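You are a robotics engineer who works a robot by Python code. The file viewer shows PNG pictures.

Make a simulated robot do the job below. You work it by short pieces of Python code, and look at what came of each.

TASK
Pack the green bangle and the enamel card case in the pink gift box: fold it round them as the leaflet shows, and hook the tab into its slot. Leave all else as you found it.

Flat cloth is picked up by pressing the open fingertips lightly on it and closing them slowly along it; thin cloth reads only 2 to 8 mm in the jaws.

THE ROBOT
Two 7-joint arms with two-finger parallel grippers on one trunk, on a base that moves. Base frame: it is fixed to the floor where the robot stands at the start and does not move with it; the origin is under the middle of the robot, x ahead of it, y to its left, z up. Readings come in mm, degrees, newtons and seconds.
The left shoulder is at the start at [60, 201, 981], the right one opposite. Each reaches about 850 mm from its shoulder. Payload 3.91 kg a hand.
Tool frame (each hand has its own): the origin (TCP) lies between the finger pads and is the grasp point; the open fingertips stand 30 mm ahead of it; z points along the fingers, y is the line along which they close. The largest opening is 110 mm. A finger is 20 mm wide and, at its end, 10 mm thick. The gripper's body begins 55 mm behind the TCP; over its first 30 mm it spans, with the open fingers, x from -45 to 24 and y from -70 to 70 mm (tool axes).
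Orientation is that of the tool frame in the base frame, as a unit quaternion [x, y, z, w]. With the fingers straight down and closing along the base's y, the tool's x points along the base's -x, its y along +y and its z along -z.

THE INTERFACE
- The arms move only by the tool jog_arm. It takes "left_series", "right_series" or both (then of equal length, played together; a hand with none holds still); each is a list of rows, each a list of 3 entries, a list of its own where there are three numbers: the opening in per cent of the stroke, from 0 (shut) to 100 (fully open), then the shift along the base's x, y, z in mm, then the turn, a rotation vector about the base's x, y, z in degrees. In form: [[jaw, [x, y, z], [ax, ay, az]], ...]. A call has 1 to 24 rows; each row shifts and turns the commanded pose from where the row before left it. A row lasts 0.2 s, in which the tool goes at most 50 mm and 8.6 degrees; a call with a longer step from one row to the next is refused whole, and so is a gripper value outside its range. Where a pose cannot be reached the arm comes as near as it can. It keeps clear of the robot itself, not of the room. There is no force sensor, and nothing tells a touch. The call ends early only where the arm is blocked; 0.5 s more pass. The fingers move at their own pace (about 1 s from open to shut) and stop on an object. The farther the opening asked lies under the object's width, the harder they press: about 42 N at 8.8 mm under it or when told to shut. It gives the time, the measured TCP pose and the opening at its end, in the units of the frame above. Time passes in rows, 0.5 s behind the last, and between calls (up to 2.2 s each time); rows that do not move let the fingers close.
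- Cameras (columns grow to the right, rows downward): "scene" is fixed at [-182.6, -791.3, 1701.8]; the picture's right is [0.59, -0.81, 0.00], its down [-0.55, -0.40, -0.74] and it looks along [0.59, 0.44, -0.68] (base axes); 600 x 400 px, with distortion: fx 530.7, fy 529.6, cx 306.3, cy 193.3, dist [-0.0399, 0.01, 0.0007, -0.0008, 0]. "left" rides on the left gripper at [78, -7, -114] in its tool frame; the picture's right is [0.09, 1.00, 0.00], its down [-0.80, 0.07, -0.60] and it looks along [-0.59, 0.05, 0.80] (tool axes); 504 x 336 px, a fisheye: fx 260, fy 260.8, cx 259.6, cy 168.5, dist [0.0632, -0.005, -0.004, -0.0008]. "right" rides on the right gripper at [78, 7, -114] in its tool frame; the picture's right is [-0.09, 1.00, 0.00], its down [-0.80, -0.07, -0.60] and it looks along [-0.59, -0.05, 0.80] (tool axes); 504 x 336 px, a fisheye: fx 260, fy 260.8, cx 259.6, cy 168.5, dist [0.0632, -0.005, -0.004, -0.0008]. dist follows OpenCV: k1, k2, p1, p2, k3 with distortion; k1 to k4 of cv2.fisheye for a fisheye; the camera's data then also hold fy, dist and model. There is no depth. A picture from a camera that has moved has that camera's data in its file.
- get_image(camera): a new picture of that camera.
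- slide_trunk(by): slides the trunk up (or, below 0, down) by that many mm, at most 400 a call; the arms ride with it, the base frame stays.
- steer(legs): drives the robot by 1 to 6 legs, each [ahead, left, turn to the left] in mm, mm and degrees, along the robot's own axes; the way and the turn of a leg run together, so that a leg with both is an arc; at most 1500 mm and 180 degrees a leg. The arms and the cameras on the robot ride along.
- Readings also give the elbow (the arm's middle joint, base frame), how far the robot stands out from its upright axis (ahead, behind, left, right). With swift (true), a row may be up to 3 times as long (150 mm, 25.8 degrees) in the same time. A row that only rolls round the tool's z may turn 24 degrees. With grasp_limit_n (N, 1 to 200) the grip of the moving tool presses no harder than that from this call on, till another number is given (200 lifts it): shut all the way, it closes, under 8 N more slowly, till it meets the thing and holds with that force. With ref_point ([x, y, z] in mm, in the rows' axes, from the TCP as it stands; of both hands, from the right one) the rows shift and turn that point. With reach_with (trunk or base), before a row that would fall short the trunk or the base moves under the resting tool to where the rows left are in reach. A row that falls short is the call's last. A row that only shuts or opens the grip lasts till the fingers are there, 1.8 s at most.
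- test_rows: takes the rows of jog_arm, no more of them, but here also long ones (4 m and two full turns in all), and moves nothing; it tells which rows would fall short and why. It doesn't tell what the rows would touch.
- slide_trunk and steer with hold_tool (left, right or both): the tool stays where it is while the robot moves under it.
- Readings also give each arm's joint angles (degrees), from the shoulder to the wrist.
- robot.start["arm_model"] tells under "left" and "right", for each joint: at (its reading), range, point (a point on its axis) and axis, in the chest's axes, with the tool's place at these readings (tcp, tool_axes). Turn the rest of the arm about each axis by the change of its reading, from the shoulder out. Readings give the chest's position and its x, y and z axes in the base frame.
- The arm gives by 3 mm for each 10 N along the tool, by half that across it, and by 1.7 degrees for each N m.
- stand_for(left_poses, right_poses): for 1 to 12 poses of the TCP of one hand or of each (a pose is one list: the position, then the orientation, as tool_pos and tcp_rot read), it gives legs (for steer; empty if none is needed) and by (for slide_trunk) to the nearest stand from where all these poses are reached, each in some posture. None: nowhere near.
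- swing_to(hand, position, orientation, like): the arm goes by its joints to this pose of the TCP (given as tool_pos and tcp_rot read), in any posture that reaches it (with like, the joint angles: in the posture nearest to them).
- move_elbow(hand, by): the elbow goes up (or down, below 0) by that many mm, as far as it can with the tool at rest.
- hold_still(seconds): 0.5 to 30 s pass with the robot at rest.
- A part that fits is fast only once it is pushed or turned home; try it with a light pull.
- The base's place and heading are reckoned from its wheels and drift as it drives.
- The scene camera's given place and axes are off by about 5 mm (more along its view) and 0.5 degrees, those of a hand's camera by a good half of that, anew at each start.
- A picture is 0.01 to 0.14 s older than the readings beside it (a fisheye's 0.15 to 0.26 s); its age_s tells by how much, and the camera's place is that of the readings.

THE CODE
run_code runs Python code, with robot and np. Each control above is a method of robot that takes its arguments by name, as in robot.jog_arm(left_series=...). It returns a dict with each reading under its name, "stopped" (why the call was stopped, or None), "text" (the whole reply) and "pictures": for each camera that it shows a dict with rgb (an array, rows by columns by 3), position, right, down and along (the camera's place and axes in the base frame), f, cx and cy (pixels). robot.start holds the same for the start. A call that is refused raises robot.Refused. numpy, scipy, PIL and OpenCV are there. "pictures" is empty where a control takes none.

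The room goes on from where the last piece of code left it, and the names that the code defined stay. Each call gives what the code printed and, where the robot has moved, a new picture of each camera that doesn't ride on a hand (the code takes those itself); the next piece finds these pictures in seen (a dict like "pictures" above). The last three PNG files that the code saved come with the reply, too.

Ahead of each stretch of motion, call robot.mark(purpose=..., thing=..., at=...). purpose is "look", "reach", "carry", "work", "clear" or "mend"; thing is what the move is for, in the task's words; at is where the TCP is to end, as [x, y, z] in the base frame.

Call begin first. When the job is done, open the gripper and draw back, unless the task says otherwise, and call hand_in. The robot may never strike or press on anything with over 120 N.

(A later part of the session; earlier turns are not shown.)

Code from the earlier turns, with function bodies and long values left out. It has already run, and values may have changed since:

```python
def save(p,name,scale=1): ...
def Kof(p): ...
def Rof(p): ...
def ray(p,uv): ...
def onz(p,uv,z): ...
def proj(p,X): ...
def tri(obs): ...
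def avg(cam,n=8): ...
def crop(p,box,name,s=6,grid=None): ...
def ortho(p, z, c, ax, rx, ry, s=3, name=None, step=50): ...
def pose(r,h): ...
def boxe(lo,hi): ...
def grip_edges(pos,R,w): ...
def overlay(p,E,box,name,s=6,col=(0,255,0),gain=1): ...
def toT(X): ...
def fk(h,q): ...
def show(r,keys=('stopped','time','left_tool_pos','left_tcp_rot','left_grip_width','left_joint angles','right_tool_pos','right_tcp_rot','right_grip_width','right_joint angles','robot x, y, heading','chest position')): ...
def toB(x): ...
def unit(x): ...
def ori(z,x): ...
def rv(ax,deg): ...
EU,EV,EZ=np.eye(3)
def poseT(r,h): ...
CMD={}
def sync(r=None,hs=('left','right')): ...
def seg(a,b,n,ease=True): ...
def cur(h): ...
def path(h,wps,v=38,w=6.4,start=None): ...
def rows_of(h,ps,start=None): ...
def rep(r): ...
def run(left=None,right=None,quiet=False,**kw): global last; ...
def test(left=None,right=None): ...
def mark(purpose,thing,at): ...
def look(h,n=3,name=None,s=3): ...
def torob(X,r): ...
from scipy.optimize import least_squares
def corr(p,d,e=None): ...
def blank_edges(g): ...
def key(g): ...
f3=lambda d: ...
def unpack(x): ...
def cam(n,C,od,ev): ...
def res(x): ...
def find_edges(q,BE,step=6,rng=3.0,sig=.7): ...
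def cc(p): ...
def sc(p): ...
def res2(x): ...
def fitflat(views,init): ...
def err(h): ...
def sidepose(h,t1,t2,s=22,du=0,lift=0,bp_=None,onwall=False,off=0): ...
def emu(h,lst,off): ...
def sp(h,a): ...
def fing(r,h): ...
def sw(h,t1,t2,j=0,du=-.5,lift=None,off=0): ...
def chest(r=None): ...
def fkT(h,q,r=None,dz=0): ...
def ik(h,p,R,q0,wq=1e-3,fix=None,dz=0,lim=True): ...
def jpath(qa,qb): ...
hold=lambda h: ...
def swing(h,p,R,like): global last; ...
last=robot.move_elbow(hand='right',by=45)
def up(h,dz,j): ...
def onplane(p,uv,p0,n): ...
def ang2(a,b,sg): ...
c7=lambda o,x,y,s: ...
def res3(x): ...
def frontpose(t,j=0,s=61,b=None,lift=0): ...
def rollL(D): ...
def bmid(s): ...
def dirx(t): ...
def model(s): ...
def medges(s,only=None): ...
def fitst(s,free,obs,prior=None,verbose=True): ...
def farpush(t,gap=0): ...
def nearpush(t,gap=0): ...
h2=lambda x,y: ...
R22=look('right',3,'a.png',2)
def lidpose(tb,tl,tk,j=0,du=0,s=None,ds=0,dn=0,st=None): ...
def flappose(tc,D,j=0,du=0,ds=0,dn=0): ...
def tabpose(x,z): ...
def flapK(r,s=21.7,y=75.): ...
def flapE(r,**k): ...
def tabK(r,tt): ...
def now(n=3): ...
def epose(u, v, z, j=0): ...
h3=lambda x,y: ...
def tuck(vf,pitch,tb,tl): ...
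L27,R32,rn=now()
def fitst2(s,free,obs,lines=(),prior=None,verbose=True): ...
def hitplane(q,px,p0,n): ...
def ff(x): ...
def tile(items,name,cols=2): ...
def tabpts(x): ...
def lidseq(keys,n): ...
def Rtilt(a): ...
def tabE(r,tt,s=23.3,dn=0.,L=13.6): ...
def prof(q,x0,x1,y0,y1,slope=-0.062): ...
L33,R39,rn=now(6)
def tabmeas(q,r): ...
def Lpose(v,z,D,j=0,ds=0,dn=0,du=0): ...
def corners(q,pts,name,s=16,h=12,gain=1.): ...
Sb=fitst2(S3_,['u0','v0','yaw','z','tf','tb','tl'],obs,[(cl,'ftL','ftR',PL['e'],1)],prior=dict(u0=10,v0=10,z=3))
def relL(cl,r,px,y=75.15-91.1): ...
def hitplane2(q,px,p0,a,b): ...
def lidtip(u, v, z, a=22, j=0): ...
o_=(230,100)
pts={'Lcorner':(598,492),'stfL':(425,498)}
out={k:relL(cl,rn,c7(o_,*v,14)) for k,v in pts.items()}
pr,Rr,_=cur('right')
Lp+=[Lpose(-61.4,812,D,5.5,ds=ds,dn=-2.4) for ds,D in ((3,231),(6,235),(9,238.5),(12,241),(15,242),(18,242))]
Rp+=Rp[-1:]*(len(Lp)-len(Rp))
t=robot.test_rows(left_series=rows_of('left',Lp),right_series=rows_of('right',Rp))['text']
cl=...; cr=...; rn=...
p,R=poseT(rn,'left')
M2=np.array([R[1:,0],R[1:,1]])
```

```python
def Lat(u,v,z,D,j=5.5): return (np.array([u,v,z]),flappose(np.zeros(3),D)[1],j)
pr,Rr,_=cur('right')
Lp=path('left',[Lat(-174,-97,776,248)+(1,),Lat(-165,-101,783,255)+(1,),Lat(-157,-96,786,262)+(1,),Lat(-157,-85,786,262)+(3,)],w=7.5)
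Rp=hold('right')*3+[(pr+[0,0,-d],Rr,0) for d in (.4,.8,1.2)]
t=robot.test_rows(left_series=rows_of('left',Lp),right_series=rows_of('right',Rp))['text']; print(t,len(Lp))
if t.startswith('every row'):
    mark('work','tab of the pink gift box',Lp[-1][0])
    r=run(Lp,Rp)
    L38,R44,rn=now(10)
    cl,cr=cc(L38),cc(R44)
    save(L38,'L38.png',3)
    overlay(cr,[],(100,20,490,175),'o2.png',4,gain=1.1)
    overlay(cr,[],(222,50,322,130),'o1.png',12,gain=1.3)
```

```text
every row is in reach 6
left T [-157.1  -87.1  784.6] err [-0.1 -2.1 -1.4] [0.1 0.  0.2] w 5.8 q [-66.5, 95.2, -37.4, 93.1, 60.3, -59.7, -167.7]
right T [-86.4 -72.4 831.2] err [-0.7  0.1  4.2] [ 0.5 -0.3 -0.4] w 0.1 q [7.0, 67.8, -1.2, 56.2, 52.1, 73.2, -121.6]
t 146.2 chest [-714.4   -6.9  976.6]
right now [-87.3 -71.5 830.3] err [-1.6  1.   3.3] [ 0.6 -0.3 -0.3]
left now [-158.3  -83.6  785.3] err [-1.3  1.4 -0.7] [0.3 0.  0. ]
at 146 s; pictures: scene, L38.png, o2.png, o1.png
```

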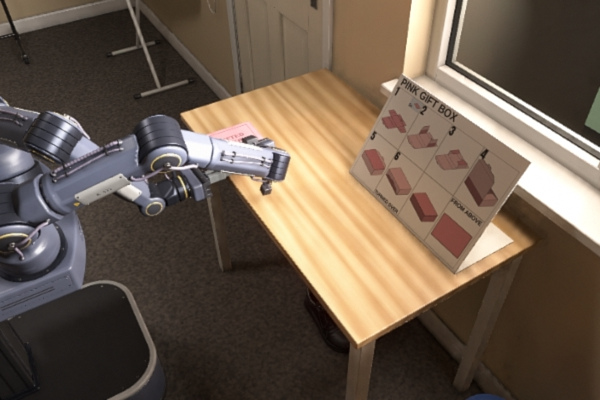

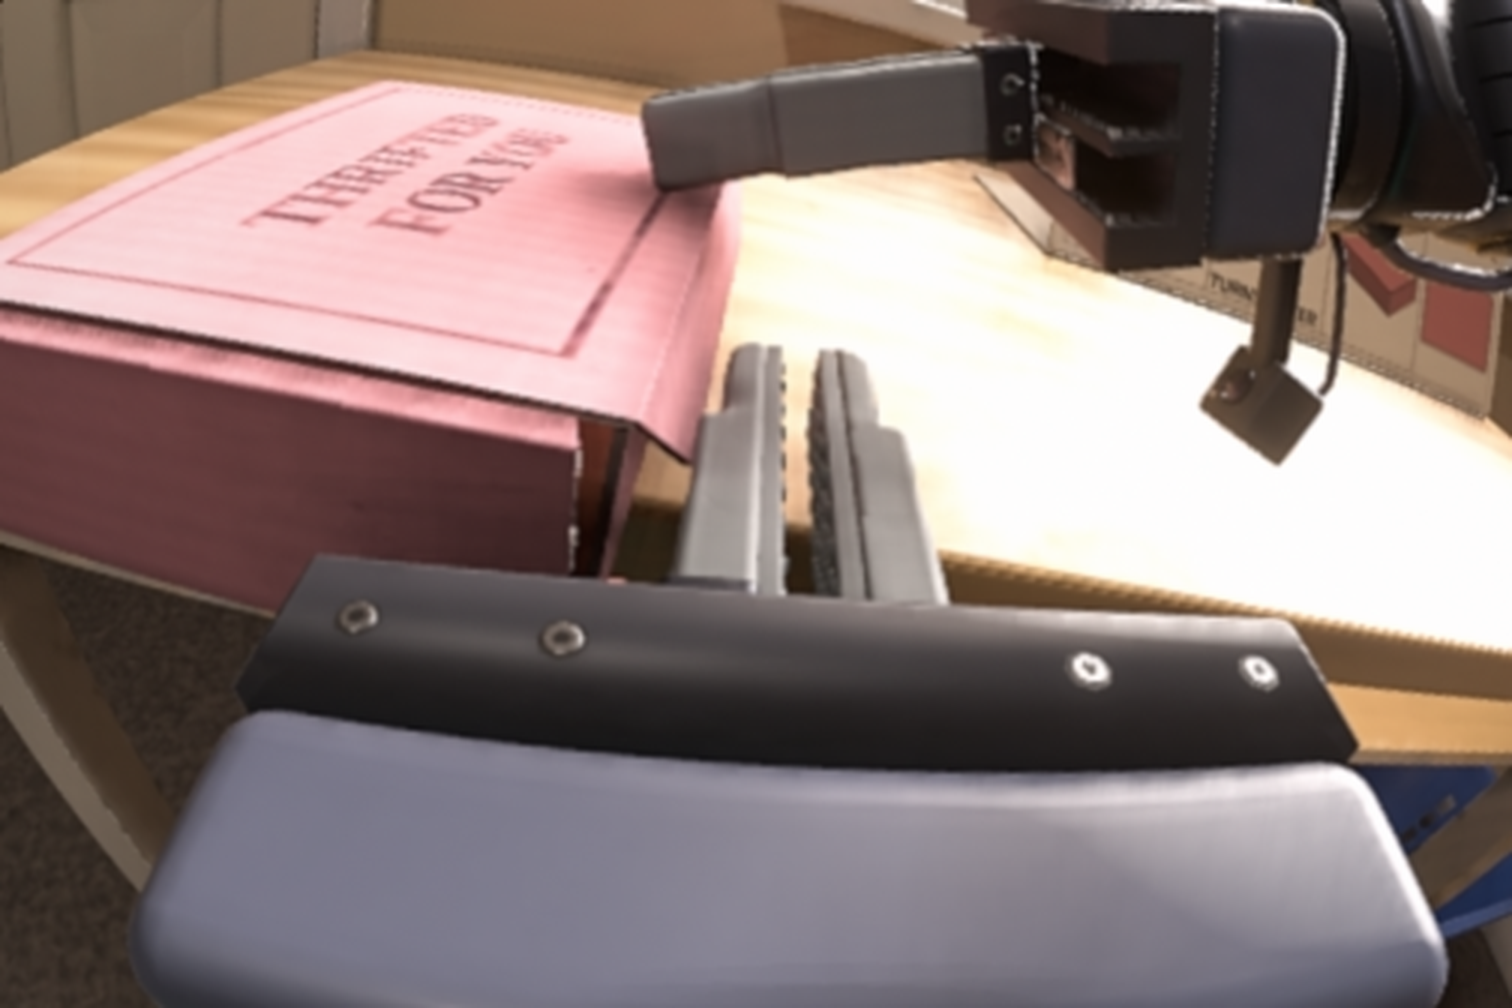

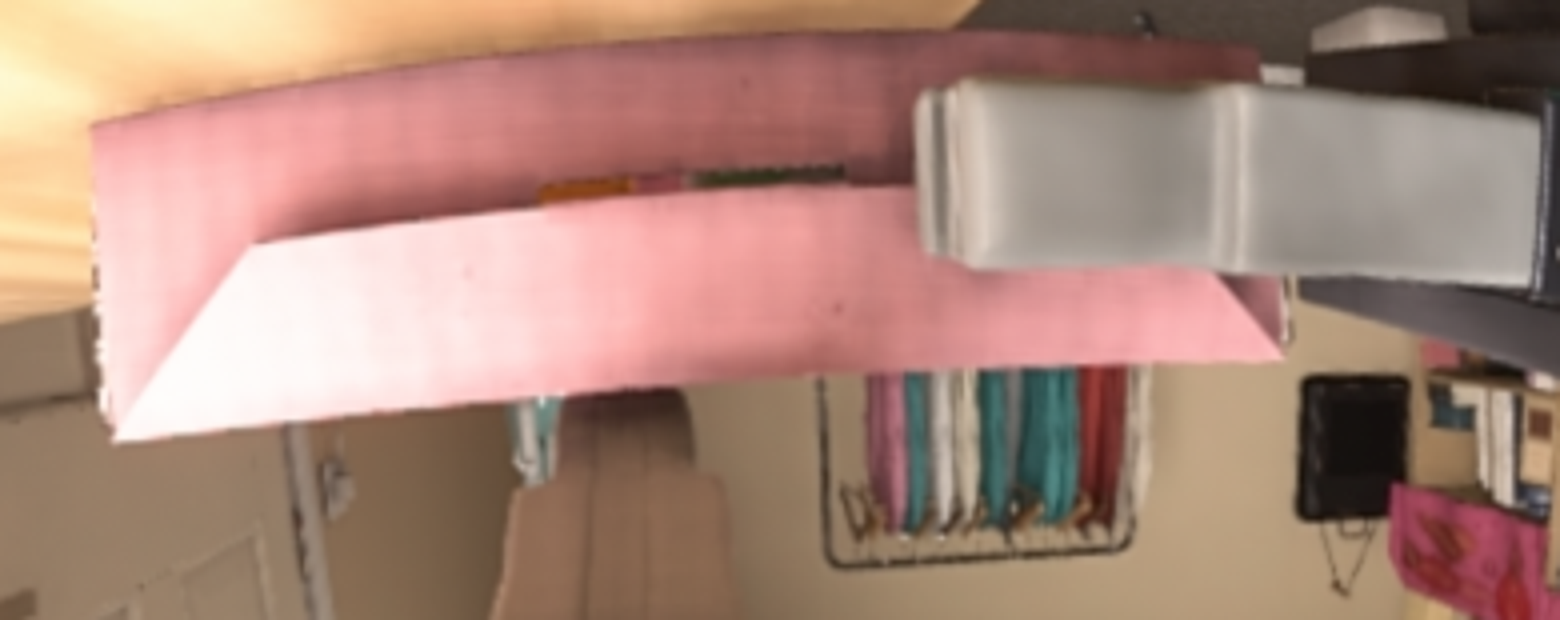

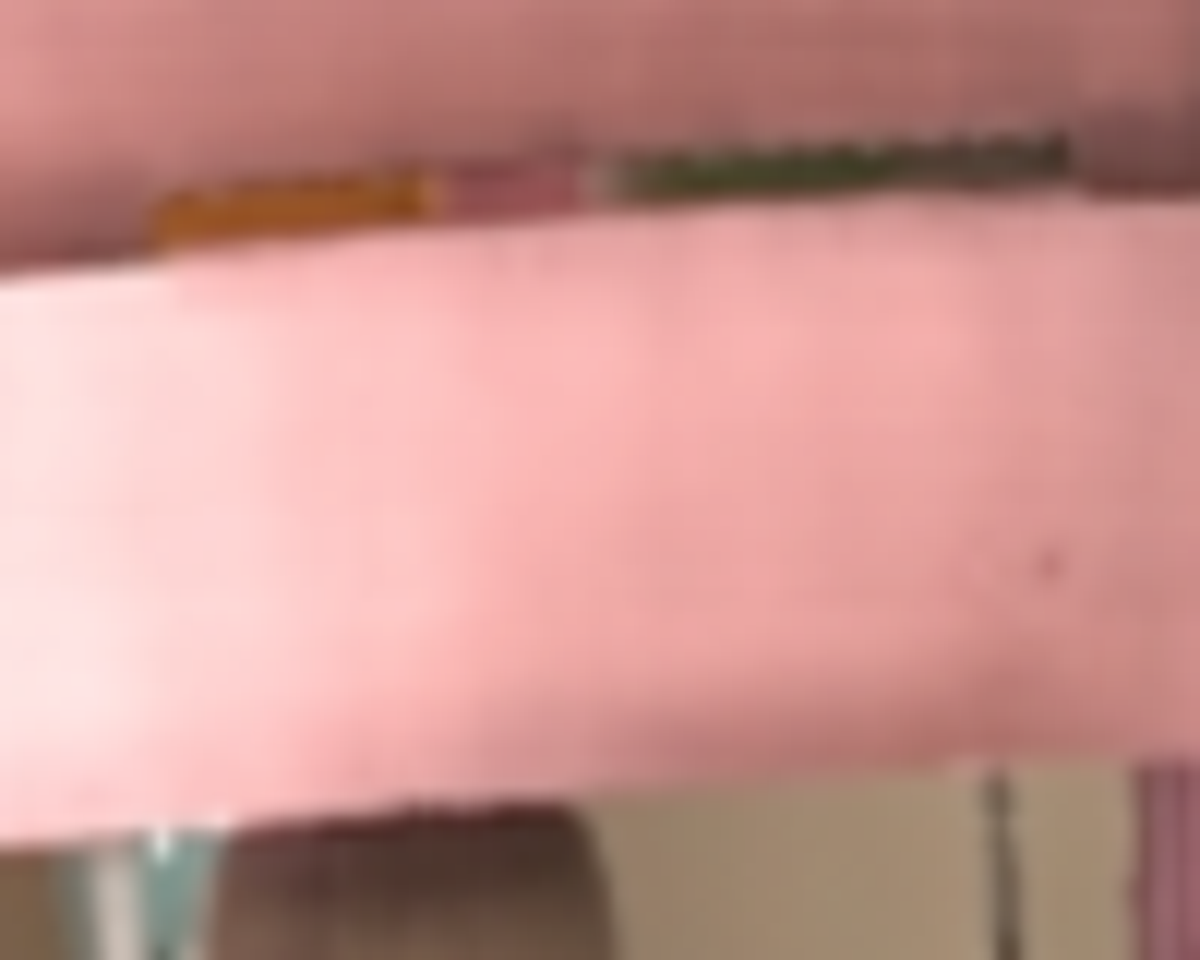

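```python
p,R=poseT(rn,'left'); M2=np.array([R[1:,0],R[1:,1]])
overlay(cl,[],(175,110,265,200),'o1.png',11,gain=1.5)
yL=-192.3-p[0]; print(yL,p)
for yy in (-35.6,-33.5):
  for k,px,y in (('Lcorner',h3(637,420),yy),('flap edge',h3(686,461),yy+30.2),('wall top',h3(624,428),yy),('wall low',h3(604,572),yy),('stfL',h3(579,448),yy-1)):
    x=relL(cl,rn,px,y); print(k,x.round(1),'in CMD frame',(x@M2+CMD['left'][0][1:]).round(1))
for px in [(703,420),(690,500),(673,575)]: print(px,hitplane2(cl,h3(*px),p+9*R[:,0],R[:,1],R[:,2]).round(1))
print(last['text'])
```

```text
-33.98013066936065 [-158.31986933  -83.55165002  785.34124664]
Lcorner [ 31.3 -21.2] in CMD frame [-59.8 814.1]
flap edge [  5.8 -17.9] in CMD frame [-66.4 789.3]
wall top [ 30.1 -22.7] in CMD frame [-58.4 812.7]
wall low [  7.3 -26.1] in CMD frame [-58.1 789.7]
stfL [ 27.5 -28.1] in CMD frame [-53.5 809.5]
Lcorner [ 30.  -21.5] in CMD frame [-59.6 812.8]
flap edge [  4.4 -18.1] in CMD frame [-66.4 787.9]
wall top [ 28.8 -23.1] in CMD frame [-58.2 811.4]
wall low [  5.3 -26.6] in CMD frame [-57.9 787.7]
stfL [ 26.1 -28.6] in CMD frame [-53.2 808. ]
(703, 420) [-15.9   2.9]
(690, 500) [-15.9 -20.4]
(673, 575) [-16.6 -37. ]
time: 146.2
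left_tool_pos: [566.3, 43.2, 784.6]
left_tcp_rot: [0.701, -0.094, 0.681, 0.189]
left_grip_width: 5.8
left_joint angles: [-66.5, 95.2, -37.4, 93.1, 60.3, -59.7, -167.7]
left_elbow: [222.1, 170.3, 1054.5]
right_tool_pos: [637.2, 29.1, 831.2]
right_tcp_rot: [-0.455, 0.69, 0.307, 0.472]
right_grip_width: 0.1
right_joint angles: [7.0, 67.8, -1.2, 56.2, 52.1, 73.2, -121.6]
right_elbow: [313.6, -67.9, 1084.5]
left joints allow a turn about the tool's z of: [0.0, -360.0]
right joints allow a turn about the tool's z of: [230.0, -90.0]
trunk travel left (down, up): [-422.0, 168.0]
robot x, y, heading: [83.7, 338.4, -22.8]
stands out: [685.0, 287.0, 292.0, 347.0]
chest position: [84.7, 334.8, 976.6]
chest axes: [[0.9203, -0.3911, -0.0018], [0.3911, 0.9203, 0.0013], [0.0012, -0.0019, 1.0]]
at 146 s; pictures: o1.png
```

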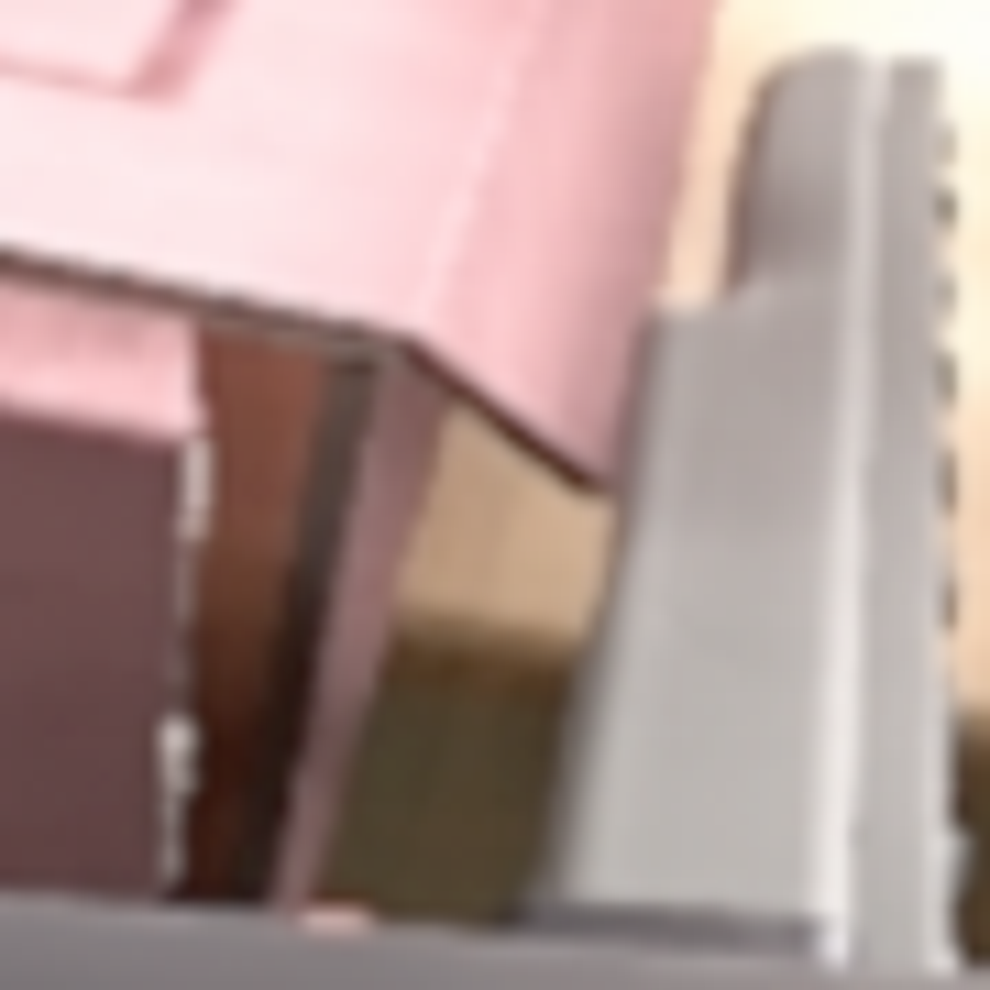

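```python
Lp=path('left',[Lat(-157,-75.5,786,262)+(3,)]); Lp+=Lp[-1:]*8
t=robot.test_rows(left_series=rows_of('left',Lp))['text']; print(t,len(Lp))
if t.startswith('every row'):
    mark('work','tab of the pink gift box',Lp[-1][0])
    r=run(Lp,None)
    L39,R45,rn=now(8)
    cl,cr=cc(L39),cc(R45)
    overlay(cl,[],(150,90,270,200),'o1.png',9,gain=1.4)
    overlay(cr,[],(100,20,490,175),'o2.png',4,gain=1.1)
```

```text
every row is in reach 11
left T [-157.8  -77.9  787.4] err [-0.8 -2.4  1.4] [ 0.2 -0.   0.1] w 5.8 q [-66.2, 95.0, -37.8, 94.4, 59.2, -60.1, -166.1]
right T [-86.4 -72.2 831.2] err [-0.7  0.3  4.2] [ 0.5 -0.3 -0.4] w 0.1 q [7.0, 67.8, -1.2, 56.2, 52.1, 73.2, -121.6]
t 148.4 chest [-714.4   -6.8  976.7]
right now [-87.3 -71.3 830.3] err [-1.6  1.2  3.3] [ 0.6 -0.3 -0.3]
left now [-158.2  -76.4  784.8] err [-1.2 -0.9 -1.2] [ 0.2 -0.   0.1]
at 148 s; pictures: scene, o1.png, o2.png
```

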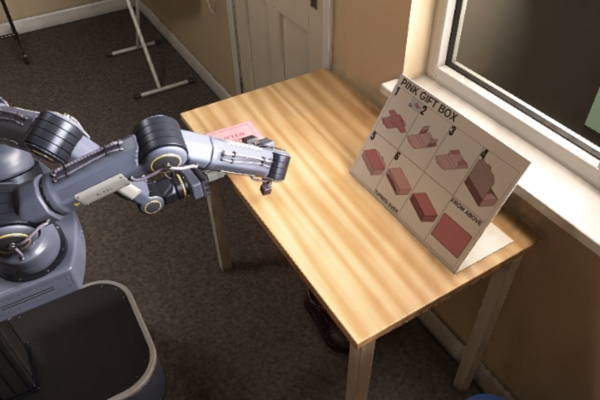

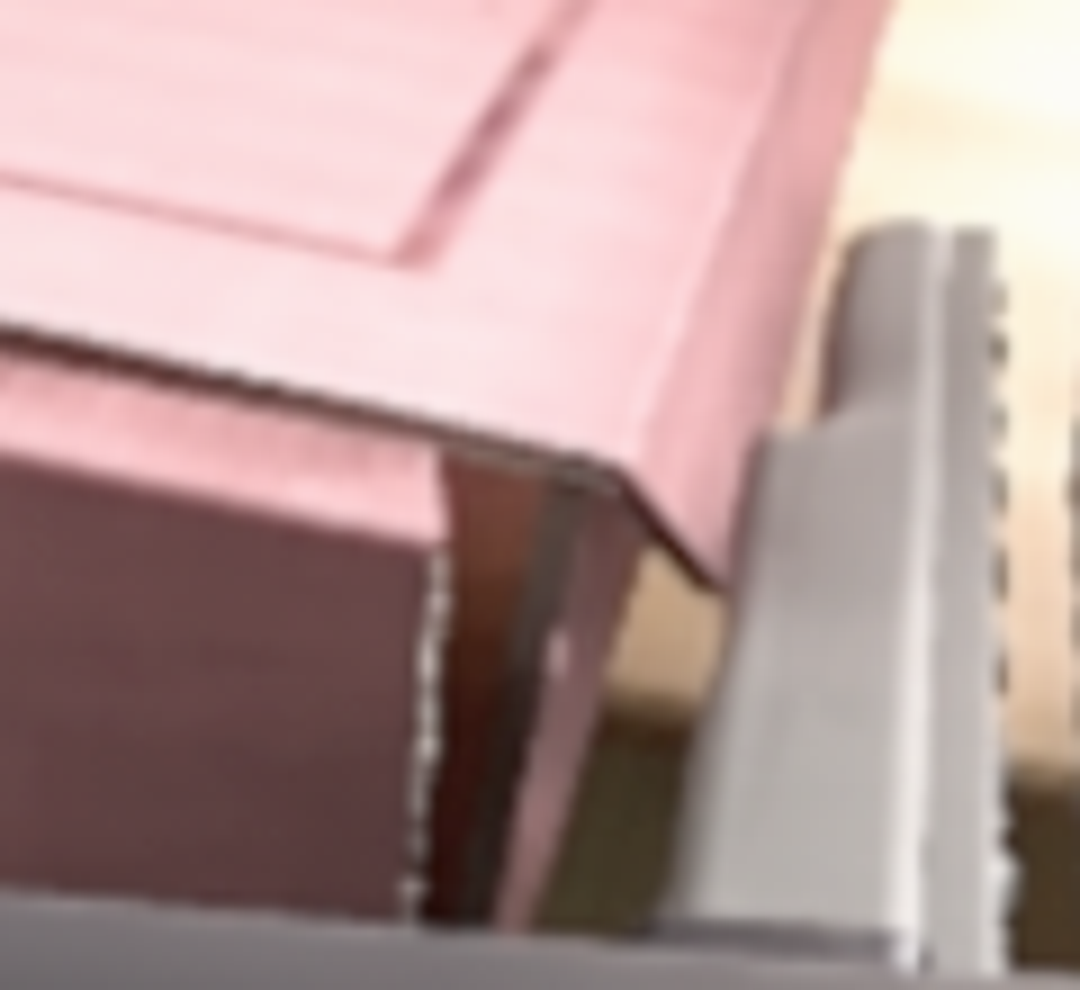

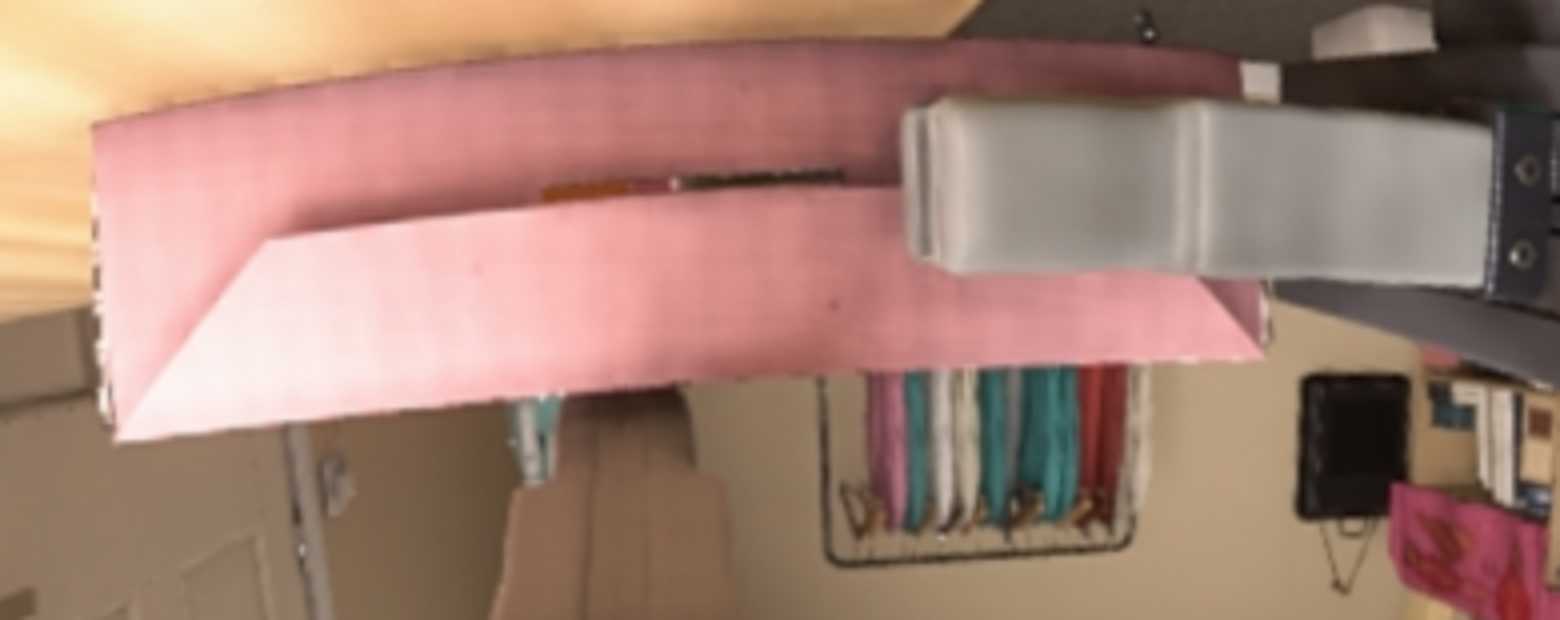

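```python
def gapL(cl,rn,pts,o_,s,uL=-192.3):
    p,R=poseT(rn,'left'); M2=np.array([R[1:,0],R[1:,1]]); yy=uL-p[0]
    for k,(px,dy) in pts.items():
        x=relL(cl,rn,c7(o_,*px,s),yy+dy); print(k,x.round(1),'in CMD frame',(x@M2+CMD['left'][0][1:]).round(1))
gapL(cl,rn,{'Lcorner':((622,468),0),'flap edge':((716,590),30.2),'wall top':((596,492),0),'wall low':((497,925),0),'stfL':((445,548),-1)},(150,90),9)
o_=(100,20)
for nm,q,P in (('R44',R44,dict(bfR=(92,125),bfL=(1258,48),lR=(113,443),tR=(255,243),lL=(1284,357))),('R45',R45,dict(bfR=(93,127),bfL=(1238,60),lR=(116,443),tR=(268,239),lL=(1265,358)))):
    c=cc(q); Sa=fitst2(dict(Sb,tb=94,tl=85,tk=80,tf=86),['u0','v0','yaw','z','tb','tl','tk'],[(c,k,c7(o_,*v,4),.7) for k,v in P.items()],prior=dict(u0=10,v0=10,z=3,yaw=3))
    K=model(Sa); print({k:K[k].round(1) for k in('bfL','bfR','lL','lR','tR')})
save(L39,'L39.png',3)
```

```text
Lcorner [ 29.8 -19.1] in CMD frame [-52.6 813. ]
flap edge [  3.8 -17.7] in CMD frame [-57.5 787.4]
wall top [ 28.6 -20.1] in CMD frame [-51.7 811.7]
wall low [  5.  -24.9] in CMD frame [-50.1 787.6]
stfL [ 26.1 -26.1] in CMD frame [-46.1 808.3]
{'u0': (-98.6, 0.3), 'v0': (4.0, 0.6), 'yaw': (88.4, 0.7), 'z': (760.7, 0.3), 'tb': (92.8, 1.0), 'tl': (87.0, 1.1), 'tk': (73.4, 3.7)} res [-0.2 -0.  -0.2  0.1  0.  -0.7  0.   0.   0.2  0.7]
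{'bfL': array([-191.4,  -54.5,  760.4]), 'bfR': array([ -9.1, -59.5, 760.4]), 'lL': array([-191.5,  -59.1,  809.9]), 'lR': array([ -9.3, -64. , 809.9]), 'tR': array([-39.6, -70.7, 784.6])}
{'u0': (-96.6, 0.3), 'v0': (7.3, 0.7), 'yaw': (86.3, 0.8), 'z': (761.2, 0.3), 'tb': (93.1, 1.0), 'tl': (86.9, 1.1), 'tk': (79.5, 4.7)} res [ 0.1  0.2  0.1 -0.2 -0.3 -0.3  0.2  0.5  0.  -0.2]
{'bfL': array([-191.5,  -47.7,  760.9]), 'bfR': array([ -9.6, -59.5, 760.9]), 'lL': array([-191.8,  -52.5,  810.1]), 'lR': array([ -9.9, -64.2, 810.1]), 'tR': array([-40.3, -67. , 784.1])}
at 148 s; pictures: L39.png
```

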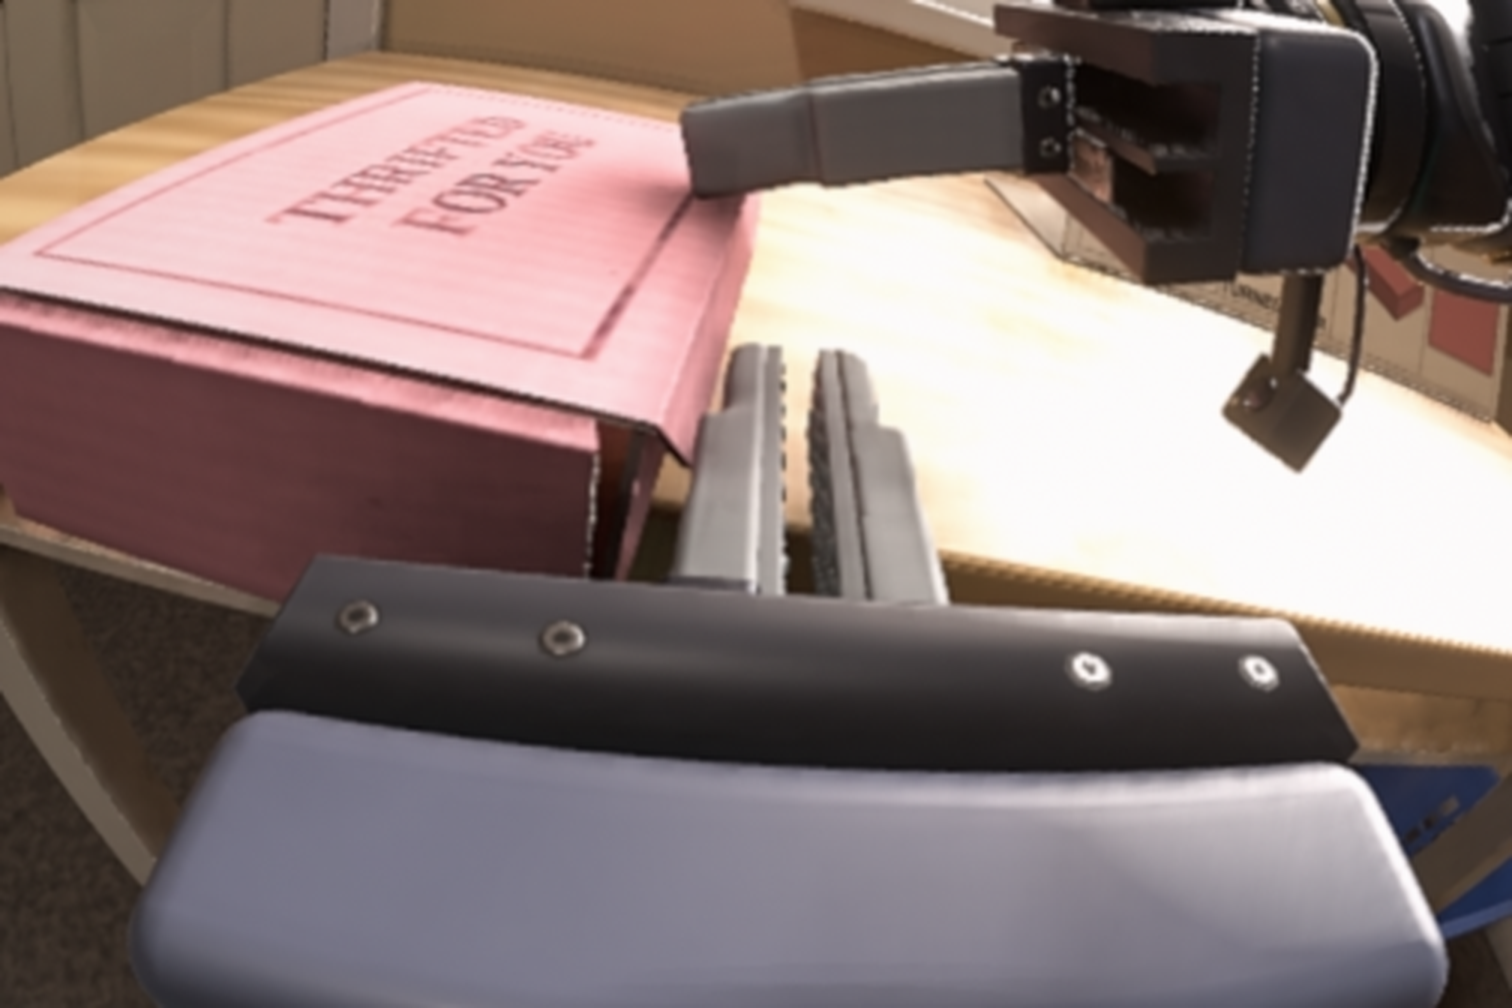

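```python
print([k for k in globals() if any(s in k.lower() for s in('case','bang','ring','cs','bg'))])
c33=cc(L33); c27=cc(L27); c32=cc(R32)
overlay(c33,[],(50,0,150,100),'o1.png',10,gain=1.3)
overlay(c27,[],(140,65,220,145),'o2.png',10,gain=1.5)
save(R22,'o3.png',2)
```

```text
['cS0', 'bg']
at 148 s; pictures: o1.png, o2.png, o3.png
```

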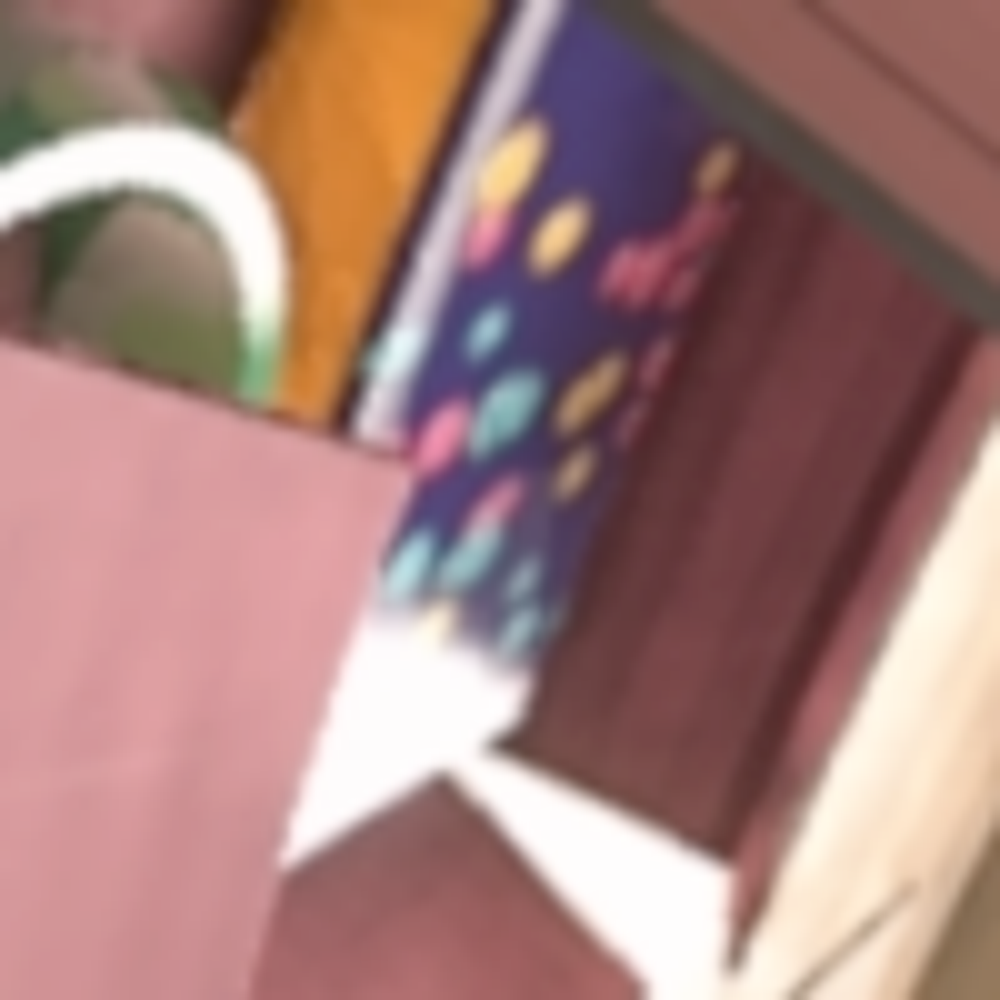

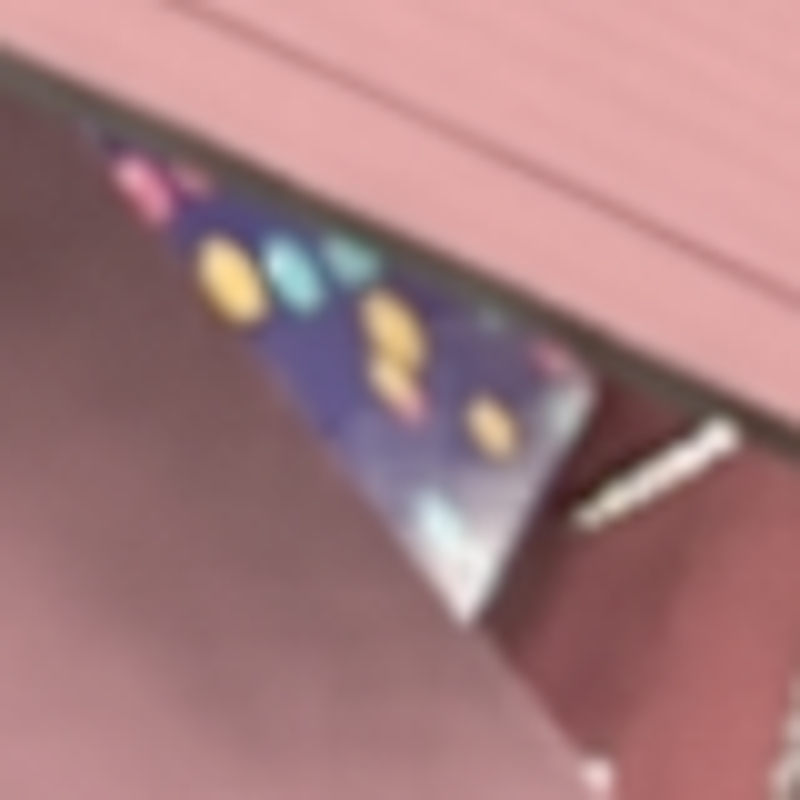

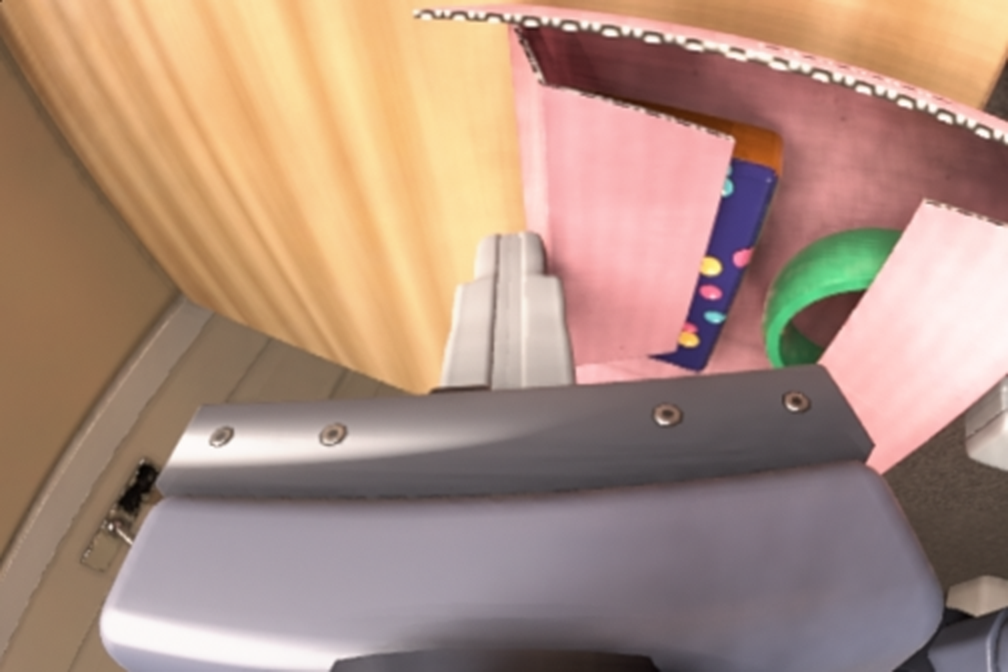

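```python
def f(x):
    v,z,u1,u2,u3=x
    return np.r_[proj(c27,[toB(np.array([u1,v,z]))])[0]-c7((140,65),590,400,10),proj(c27,[toB(np.array([u2,v,z]))])[0]-c7((140,65),470,620,10),proj(c32,[toB(np.array([u3,v,z]))])[0]-c7((280,110),250,262,14)]
r_=least_squares(f,[-40,780,-30,-70,-85]); print(r_.x.round(1),r_.fun.round(1),' wall then at v=-61.3, base bottom z=760.4')
```

```text
[-43.2 782.  -28.1 -80.1 -85.6] [-0.3 -0.2  0.3  0.1 -0.  -0. ]  wall then at v=-61.3, base bottom z=760.4
at 148 s; pictures: none, as the robot has not moved
```

```python
pr,Rr,_=cur('right')
Rp=[(pr+[0,0,-1.6],Rr,0)]*12
Lp=[Lat(-151,-76.5,786,262),Lat(-145,-76.3,786,262)]+path('left',[Lat(-145,-70,786,262)+(3,)],start=Lat(-145,-76.3,786,262)); Lp+=Lp[-1:]*7
t=robot.test_rows(left_series=rows_of('left',Lp),right_series=rows_of('right',Rp))['text']; print(t,len(Lp))
if t.startswith('every row'):
    mark('work','tab of the pink gift box',Lp[-1][0])
    r=run(Lp,Rp)
    L40,R46,rn=now(8)
    cl,cr=cc(L40),cc(R46)
    save(L40,'L40.png',3)
    overlay(cl,[],(150,90,270,200),'o1.png',9,gain=1.4)
    overlay(cr,[],(100,20,490,175),'o2.png',4,gain=1.1)
```

```text
every row is in reach 12
left T [-145.   -71.4  785.6] err [-0.  -1.4 -0.4] [0.4 0.  0.1] w 5.7 q [-64.5, 95.2, -39.0, 93.1, 57.7, -59.2, -165.7]
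right T [-85.9 -72.7 830.8] err [-0.2 -0.3  5.4] [ 0.7 -0.3 -0.4] w 0.1 q [7.2, 68.0, -1.1, 56.0, 52.1, 73.4, -121.6]
t 150.9 chest [-714.5   -6.8  976.8]
right now [-86.9 -71.2 830. ] err [-1.2  1.2  4.6] [ 0.8 -0.3 -0.4]
left now [-144.9  -70.9  784.8] err [ 0.1 -0.9 -1.2] [ 0.3 -0.   0.2]
at 151 s; pictures: scene, L40.png, o1.png, o2.png
```

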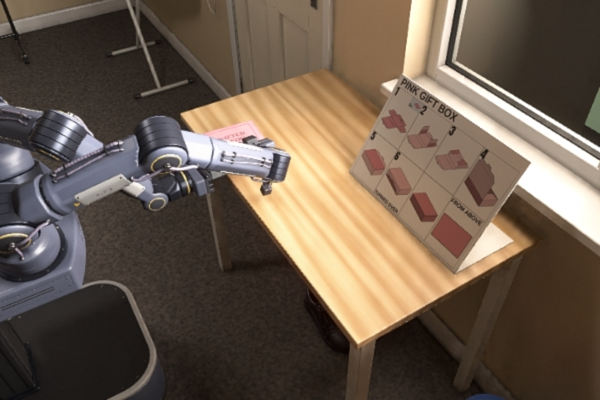

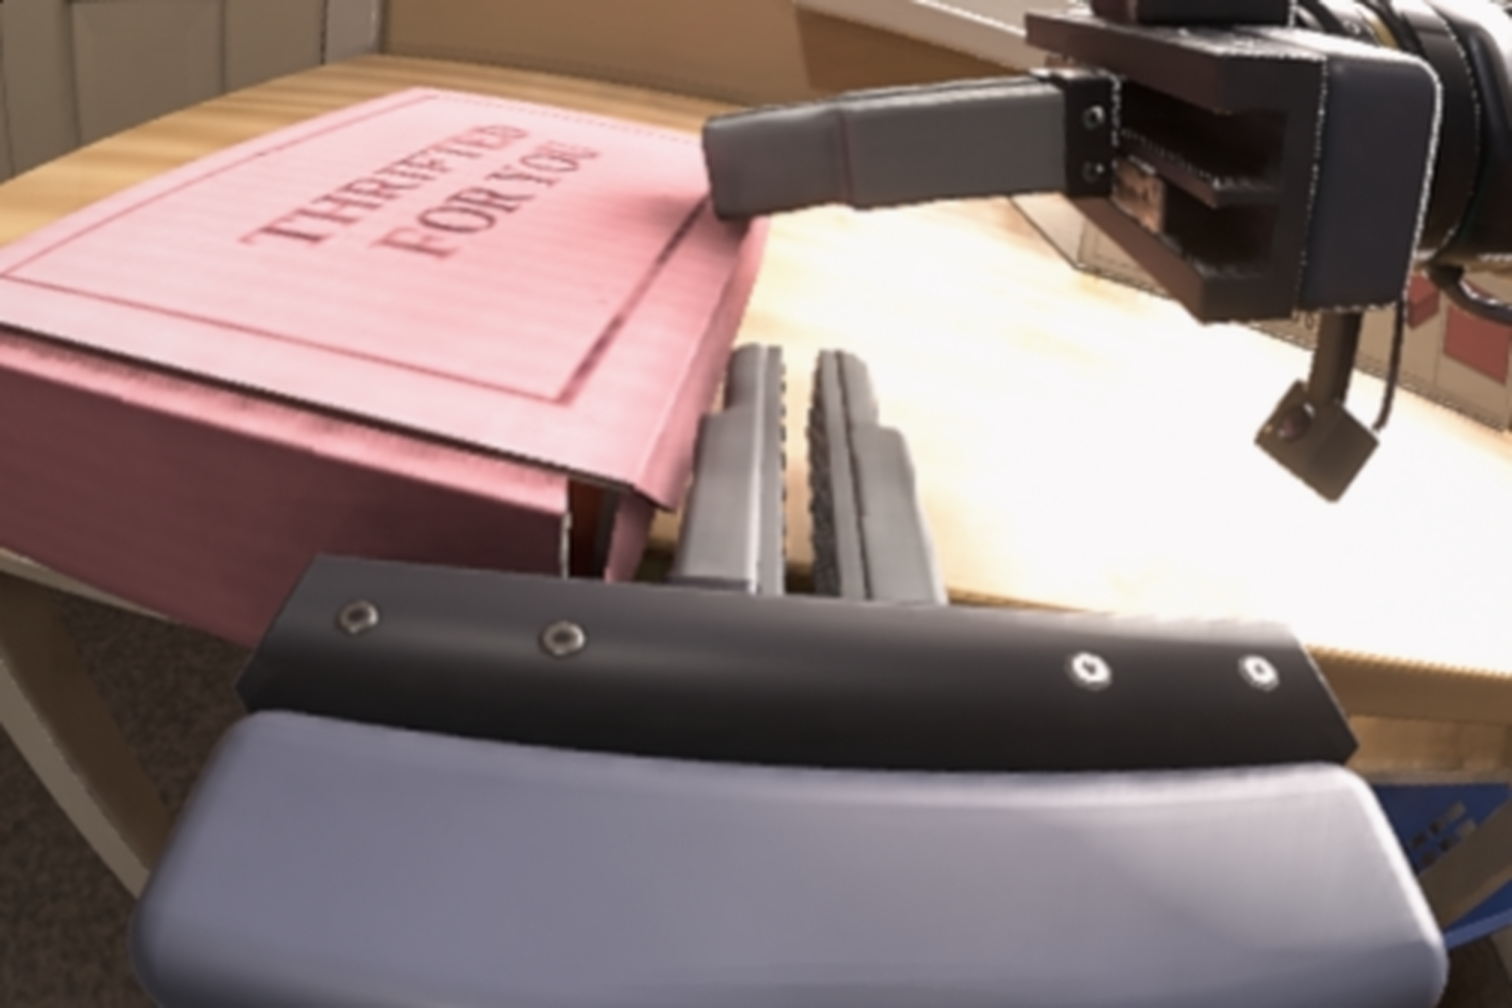

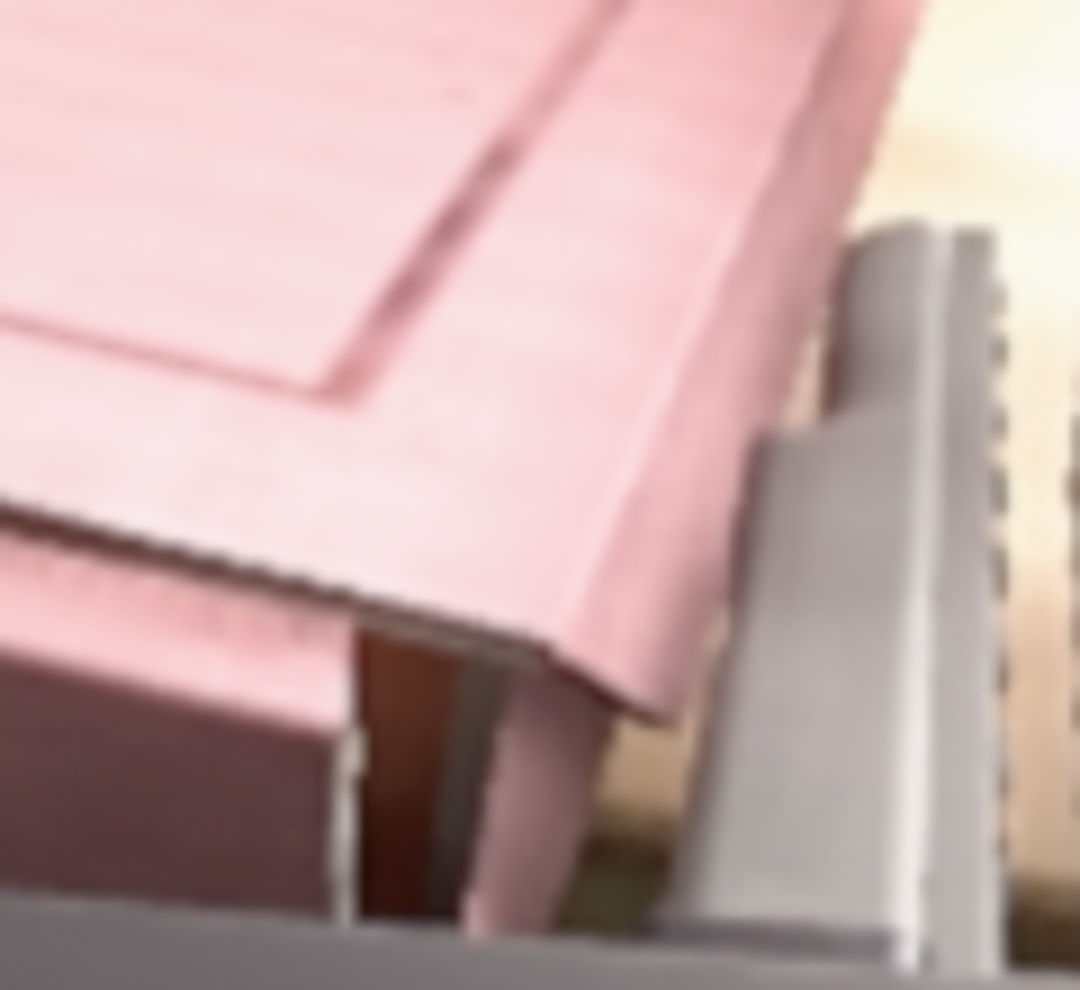

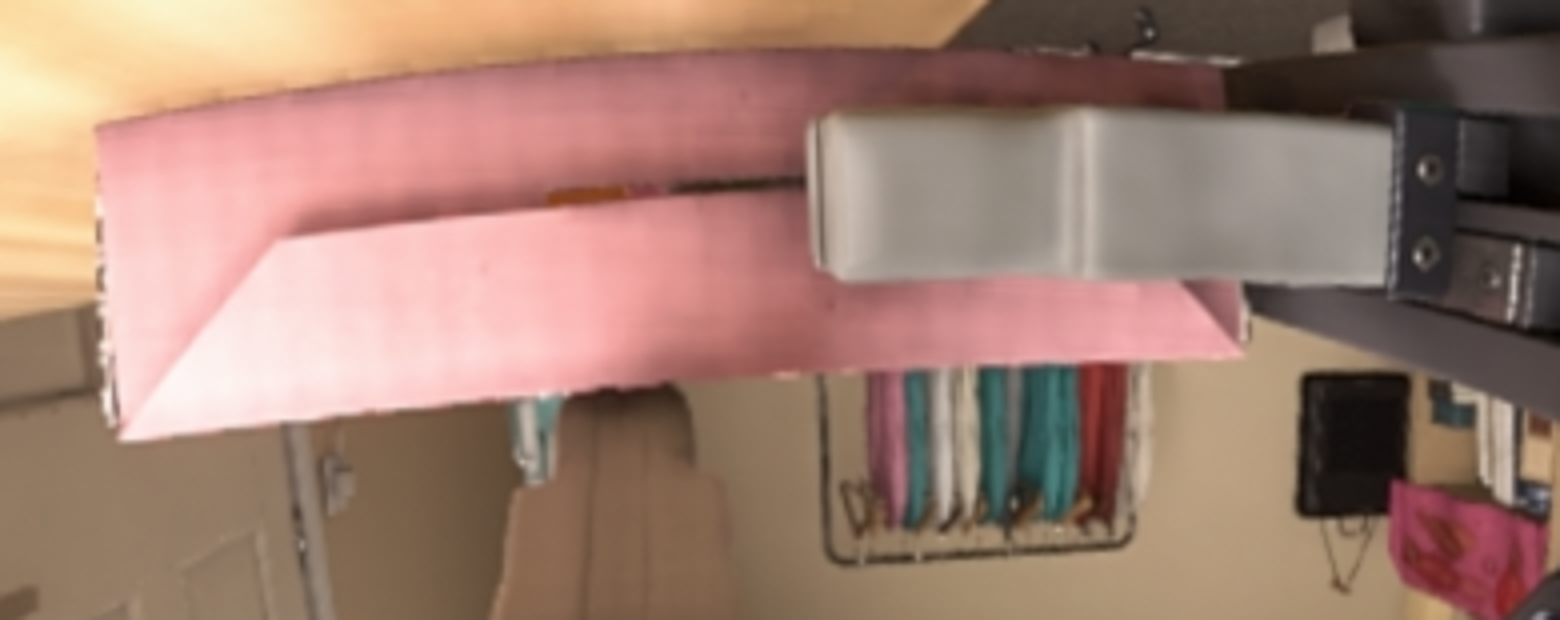

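```python
gapL(cl,rn,{'Lcorner':((548,645),0),'flap edge':((664,719),30.2),'wall top':((515,670),0),'wall low':((462,925),0),'stfL':((352,738),-1)},(150,90),9)
o_=(100,20)
for nm,q,P in (('R46',R46,dict(bfR=(96,128),bfL=(1224,70),lR=(120,443),tR=(277,239),lL=(1244,356))),):
    c=cc(q); Sa=fitst2(dict(Sb,tb=94,tl=85,tk=80,tf=86),['u0','v0','yaw','z','tb','tl','tk'],[(c,k,c7(o_,*v,4),.7) for k,v in P.items()],prior=dict(u0=10,v0=10,z=3,yaw=5))
    K=model(Sa); print({k:K[k].round(1) for k in('bfL','bfR','lL','lR','tR')})
# flap angle from the left camera, with the far corner to fix the yaw
for nm,q,r_,P in (('L38',L38,L38['r'],dict(lL=c7((175,110),410,340,11),tL=c7((175,110),597,490,11),kR=h3(380,81))),('L39',L39,L39['r'],dict(lL=c7((150,90),622,468,9),tL=c7((150,90),716,590,9),kR=h3(411,82))),('L40',L40,rn,dict(lL=c7((150,90),548,645,9),tL=c7((150,90),664,719,9),kR=h3(415,88)))):
    c=cc(q); S_=fitst2(dict(Sa,tb=93,tl=87),['u0','v0','yaw','z','tk'],[(c,k,v,.7) for k,v in P.items()],prior=dict(u0=3,v0=10,z=3,yaw=5))
tile([(cc(R44),[],(105,30,190,135),6,1.2),(cc(R45),[],(105,30,190,135),6,1.2),(cc(R46),[],(105,30,190,135),6,1.2)],'t1.png',3)
```

```text
Lcorner [ 30.6 -19.9] in CMD frame [-46.2 813.7]
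flap edge [  4.6 -19.1] in CMD frame [-50.5 788. ]
wall top [ 29.4 -21.1] in CMD frame [-45.2 812.3]
wall low [ 17.2 -23.6] in CMD frame [-44.3 799.8]
stfL [ 26.6 -26.9] in CMD frame [-39.8 808.8]
{'u0': (-94.4, 0.3), 'v0': (9.7, 0.7), 'yaw': (84.1, 0.8), 'z': (761.5, 0.4), 'tb': (91.9, 1.0), 'tl': (88.4, 1.1), 'tk': (78.6, 5.5)} res [-0.5  0.2 -0.4 -0.1  0.2 -0.5  0.3  0.5  0.5 -0.2]
{'bfL': array([-191.4,  -41.6,  761.2]), 'bfR': array([-10.1, -60.4, 761.2]), 'lL': array([-191.8,  -45.2,  809.8]), 'lR': array([-10.4, -64.1, 809.8]), 'tR': array([-41. , -65.9, 783.9])}
{'u0': (-98.7, 1.2), 'v0': (6.4, 0.4), 'yaw': (89.1, 0.2), 'z': (762.8, 0.8), 'tk': (74.5, 1.0)} res [-0.  -0.8  0.   0.6  0.1  1. ]
{'u0': (-96.5, 1.2), 'v0': (7.5, 0.4), 'yaw': (86.9, 0.2), 'z': (762.5, 0.8), 'tk': (82.1, 1.0)} res [ 0.1 -0.9 -0.1  1.   0.   0.7]
{'u0': (-94.2, 1.1), 'v0': (10.8, 0.4), 'yaw': (85.0, 0.2), 'z': (762.7, 0.8), 'tk': (85.8, 0.9)} res [ 0.2 -1.  -0.2  1.4 -0.   0.3]
at 151 s; pictures: t1.png
```

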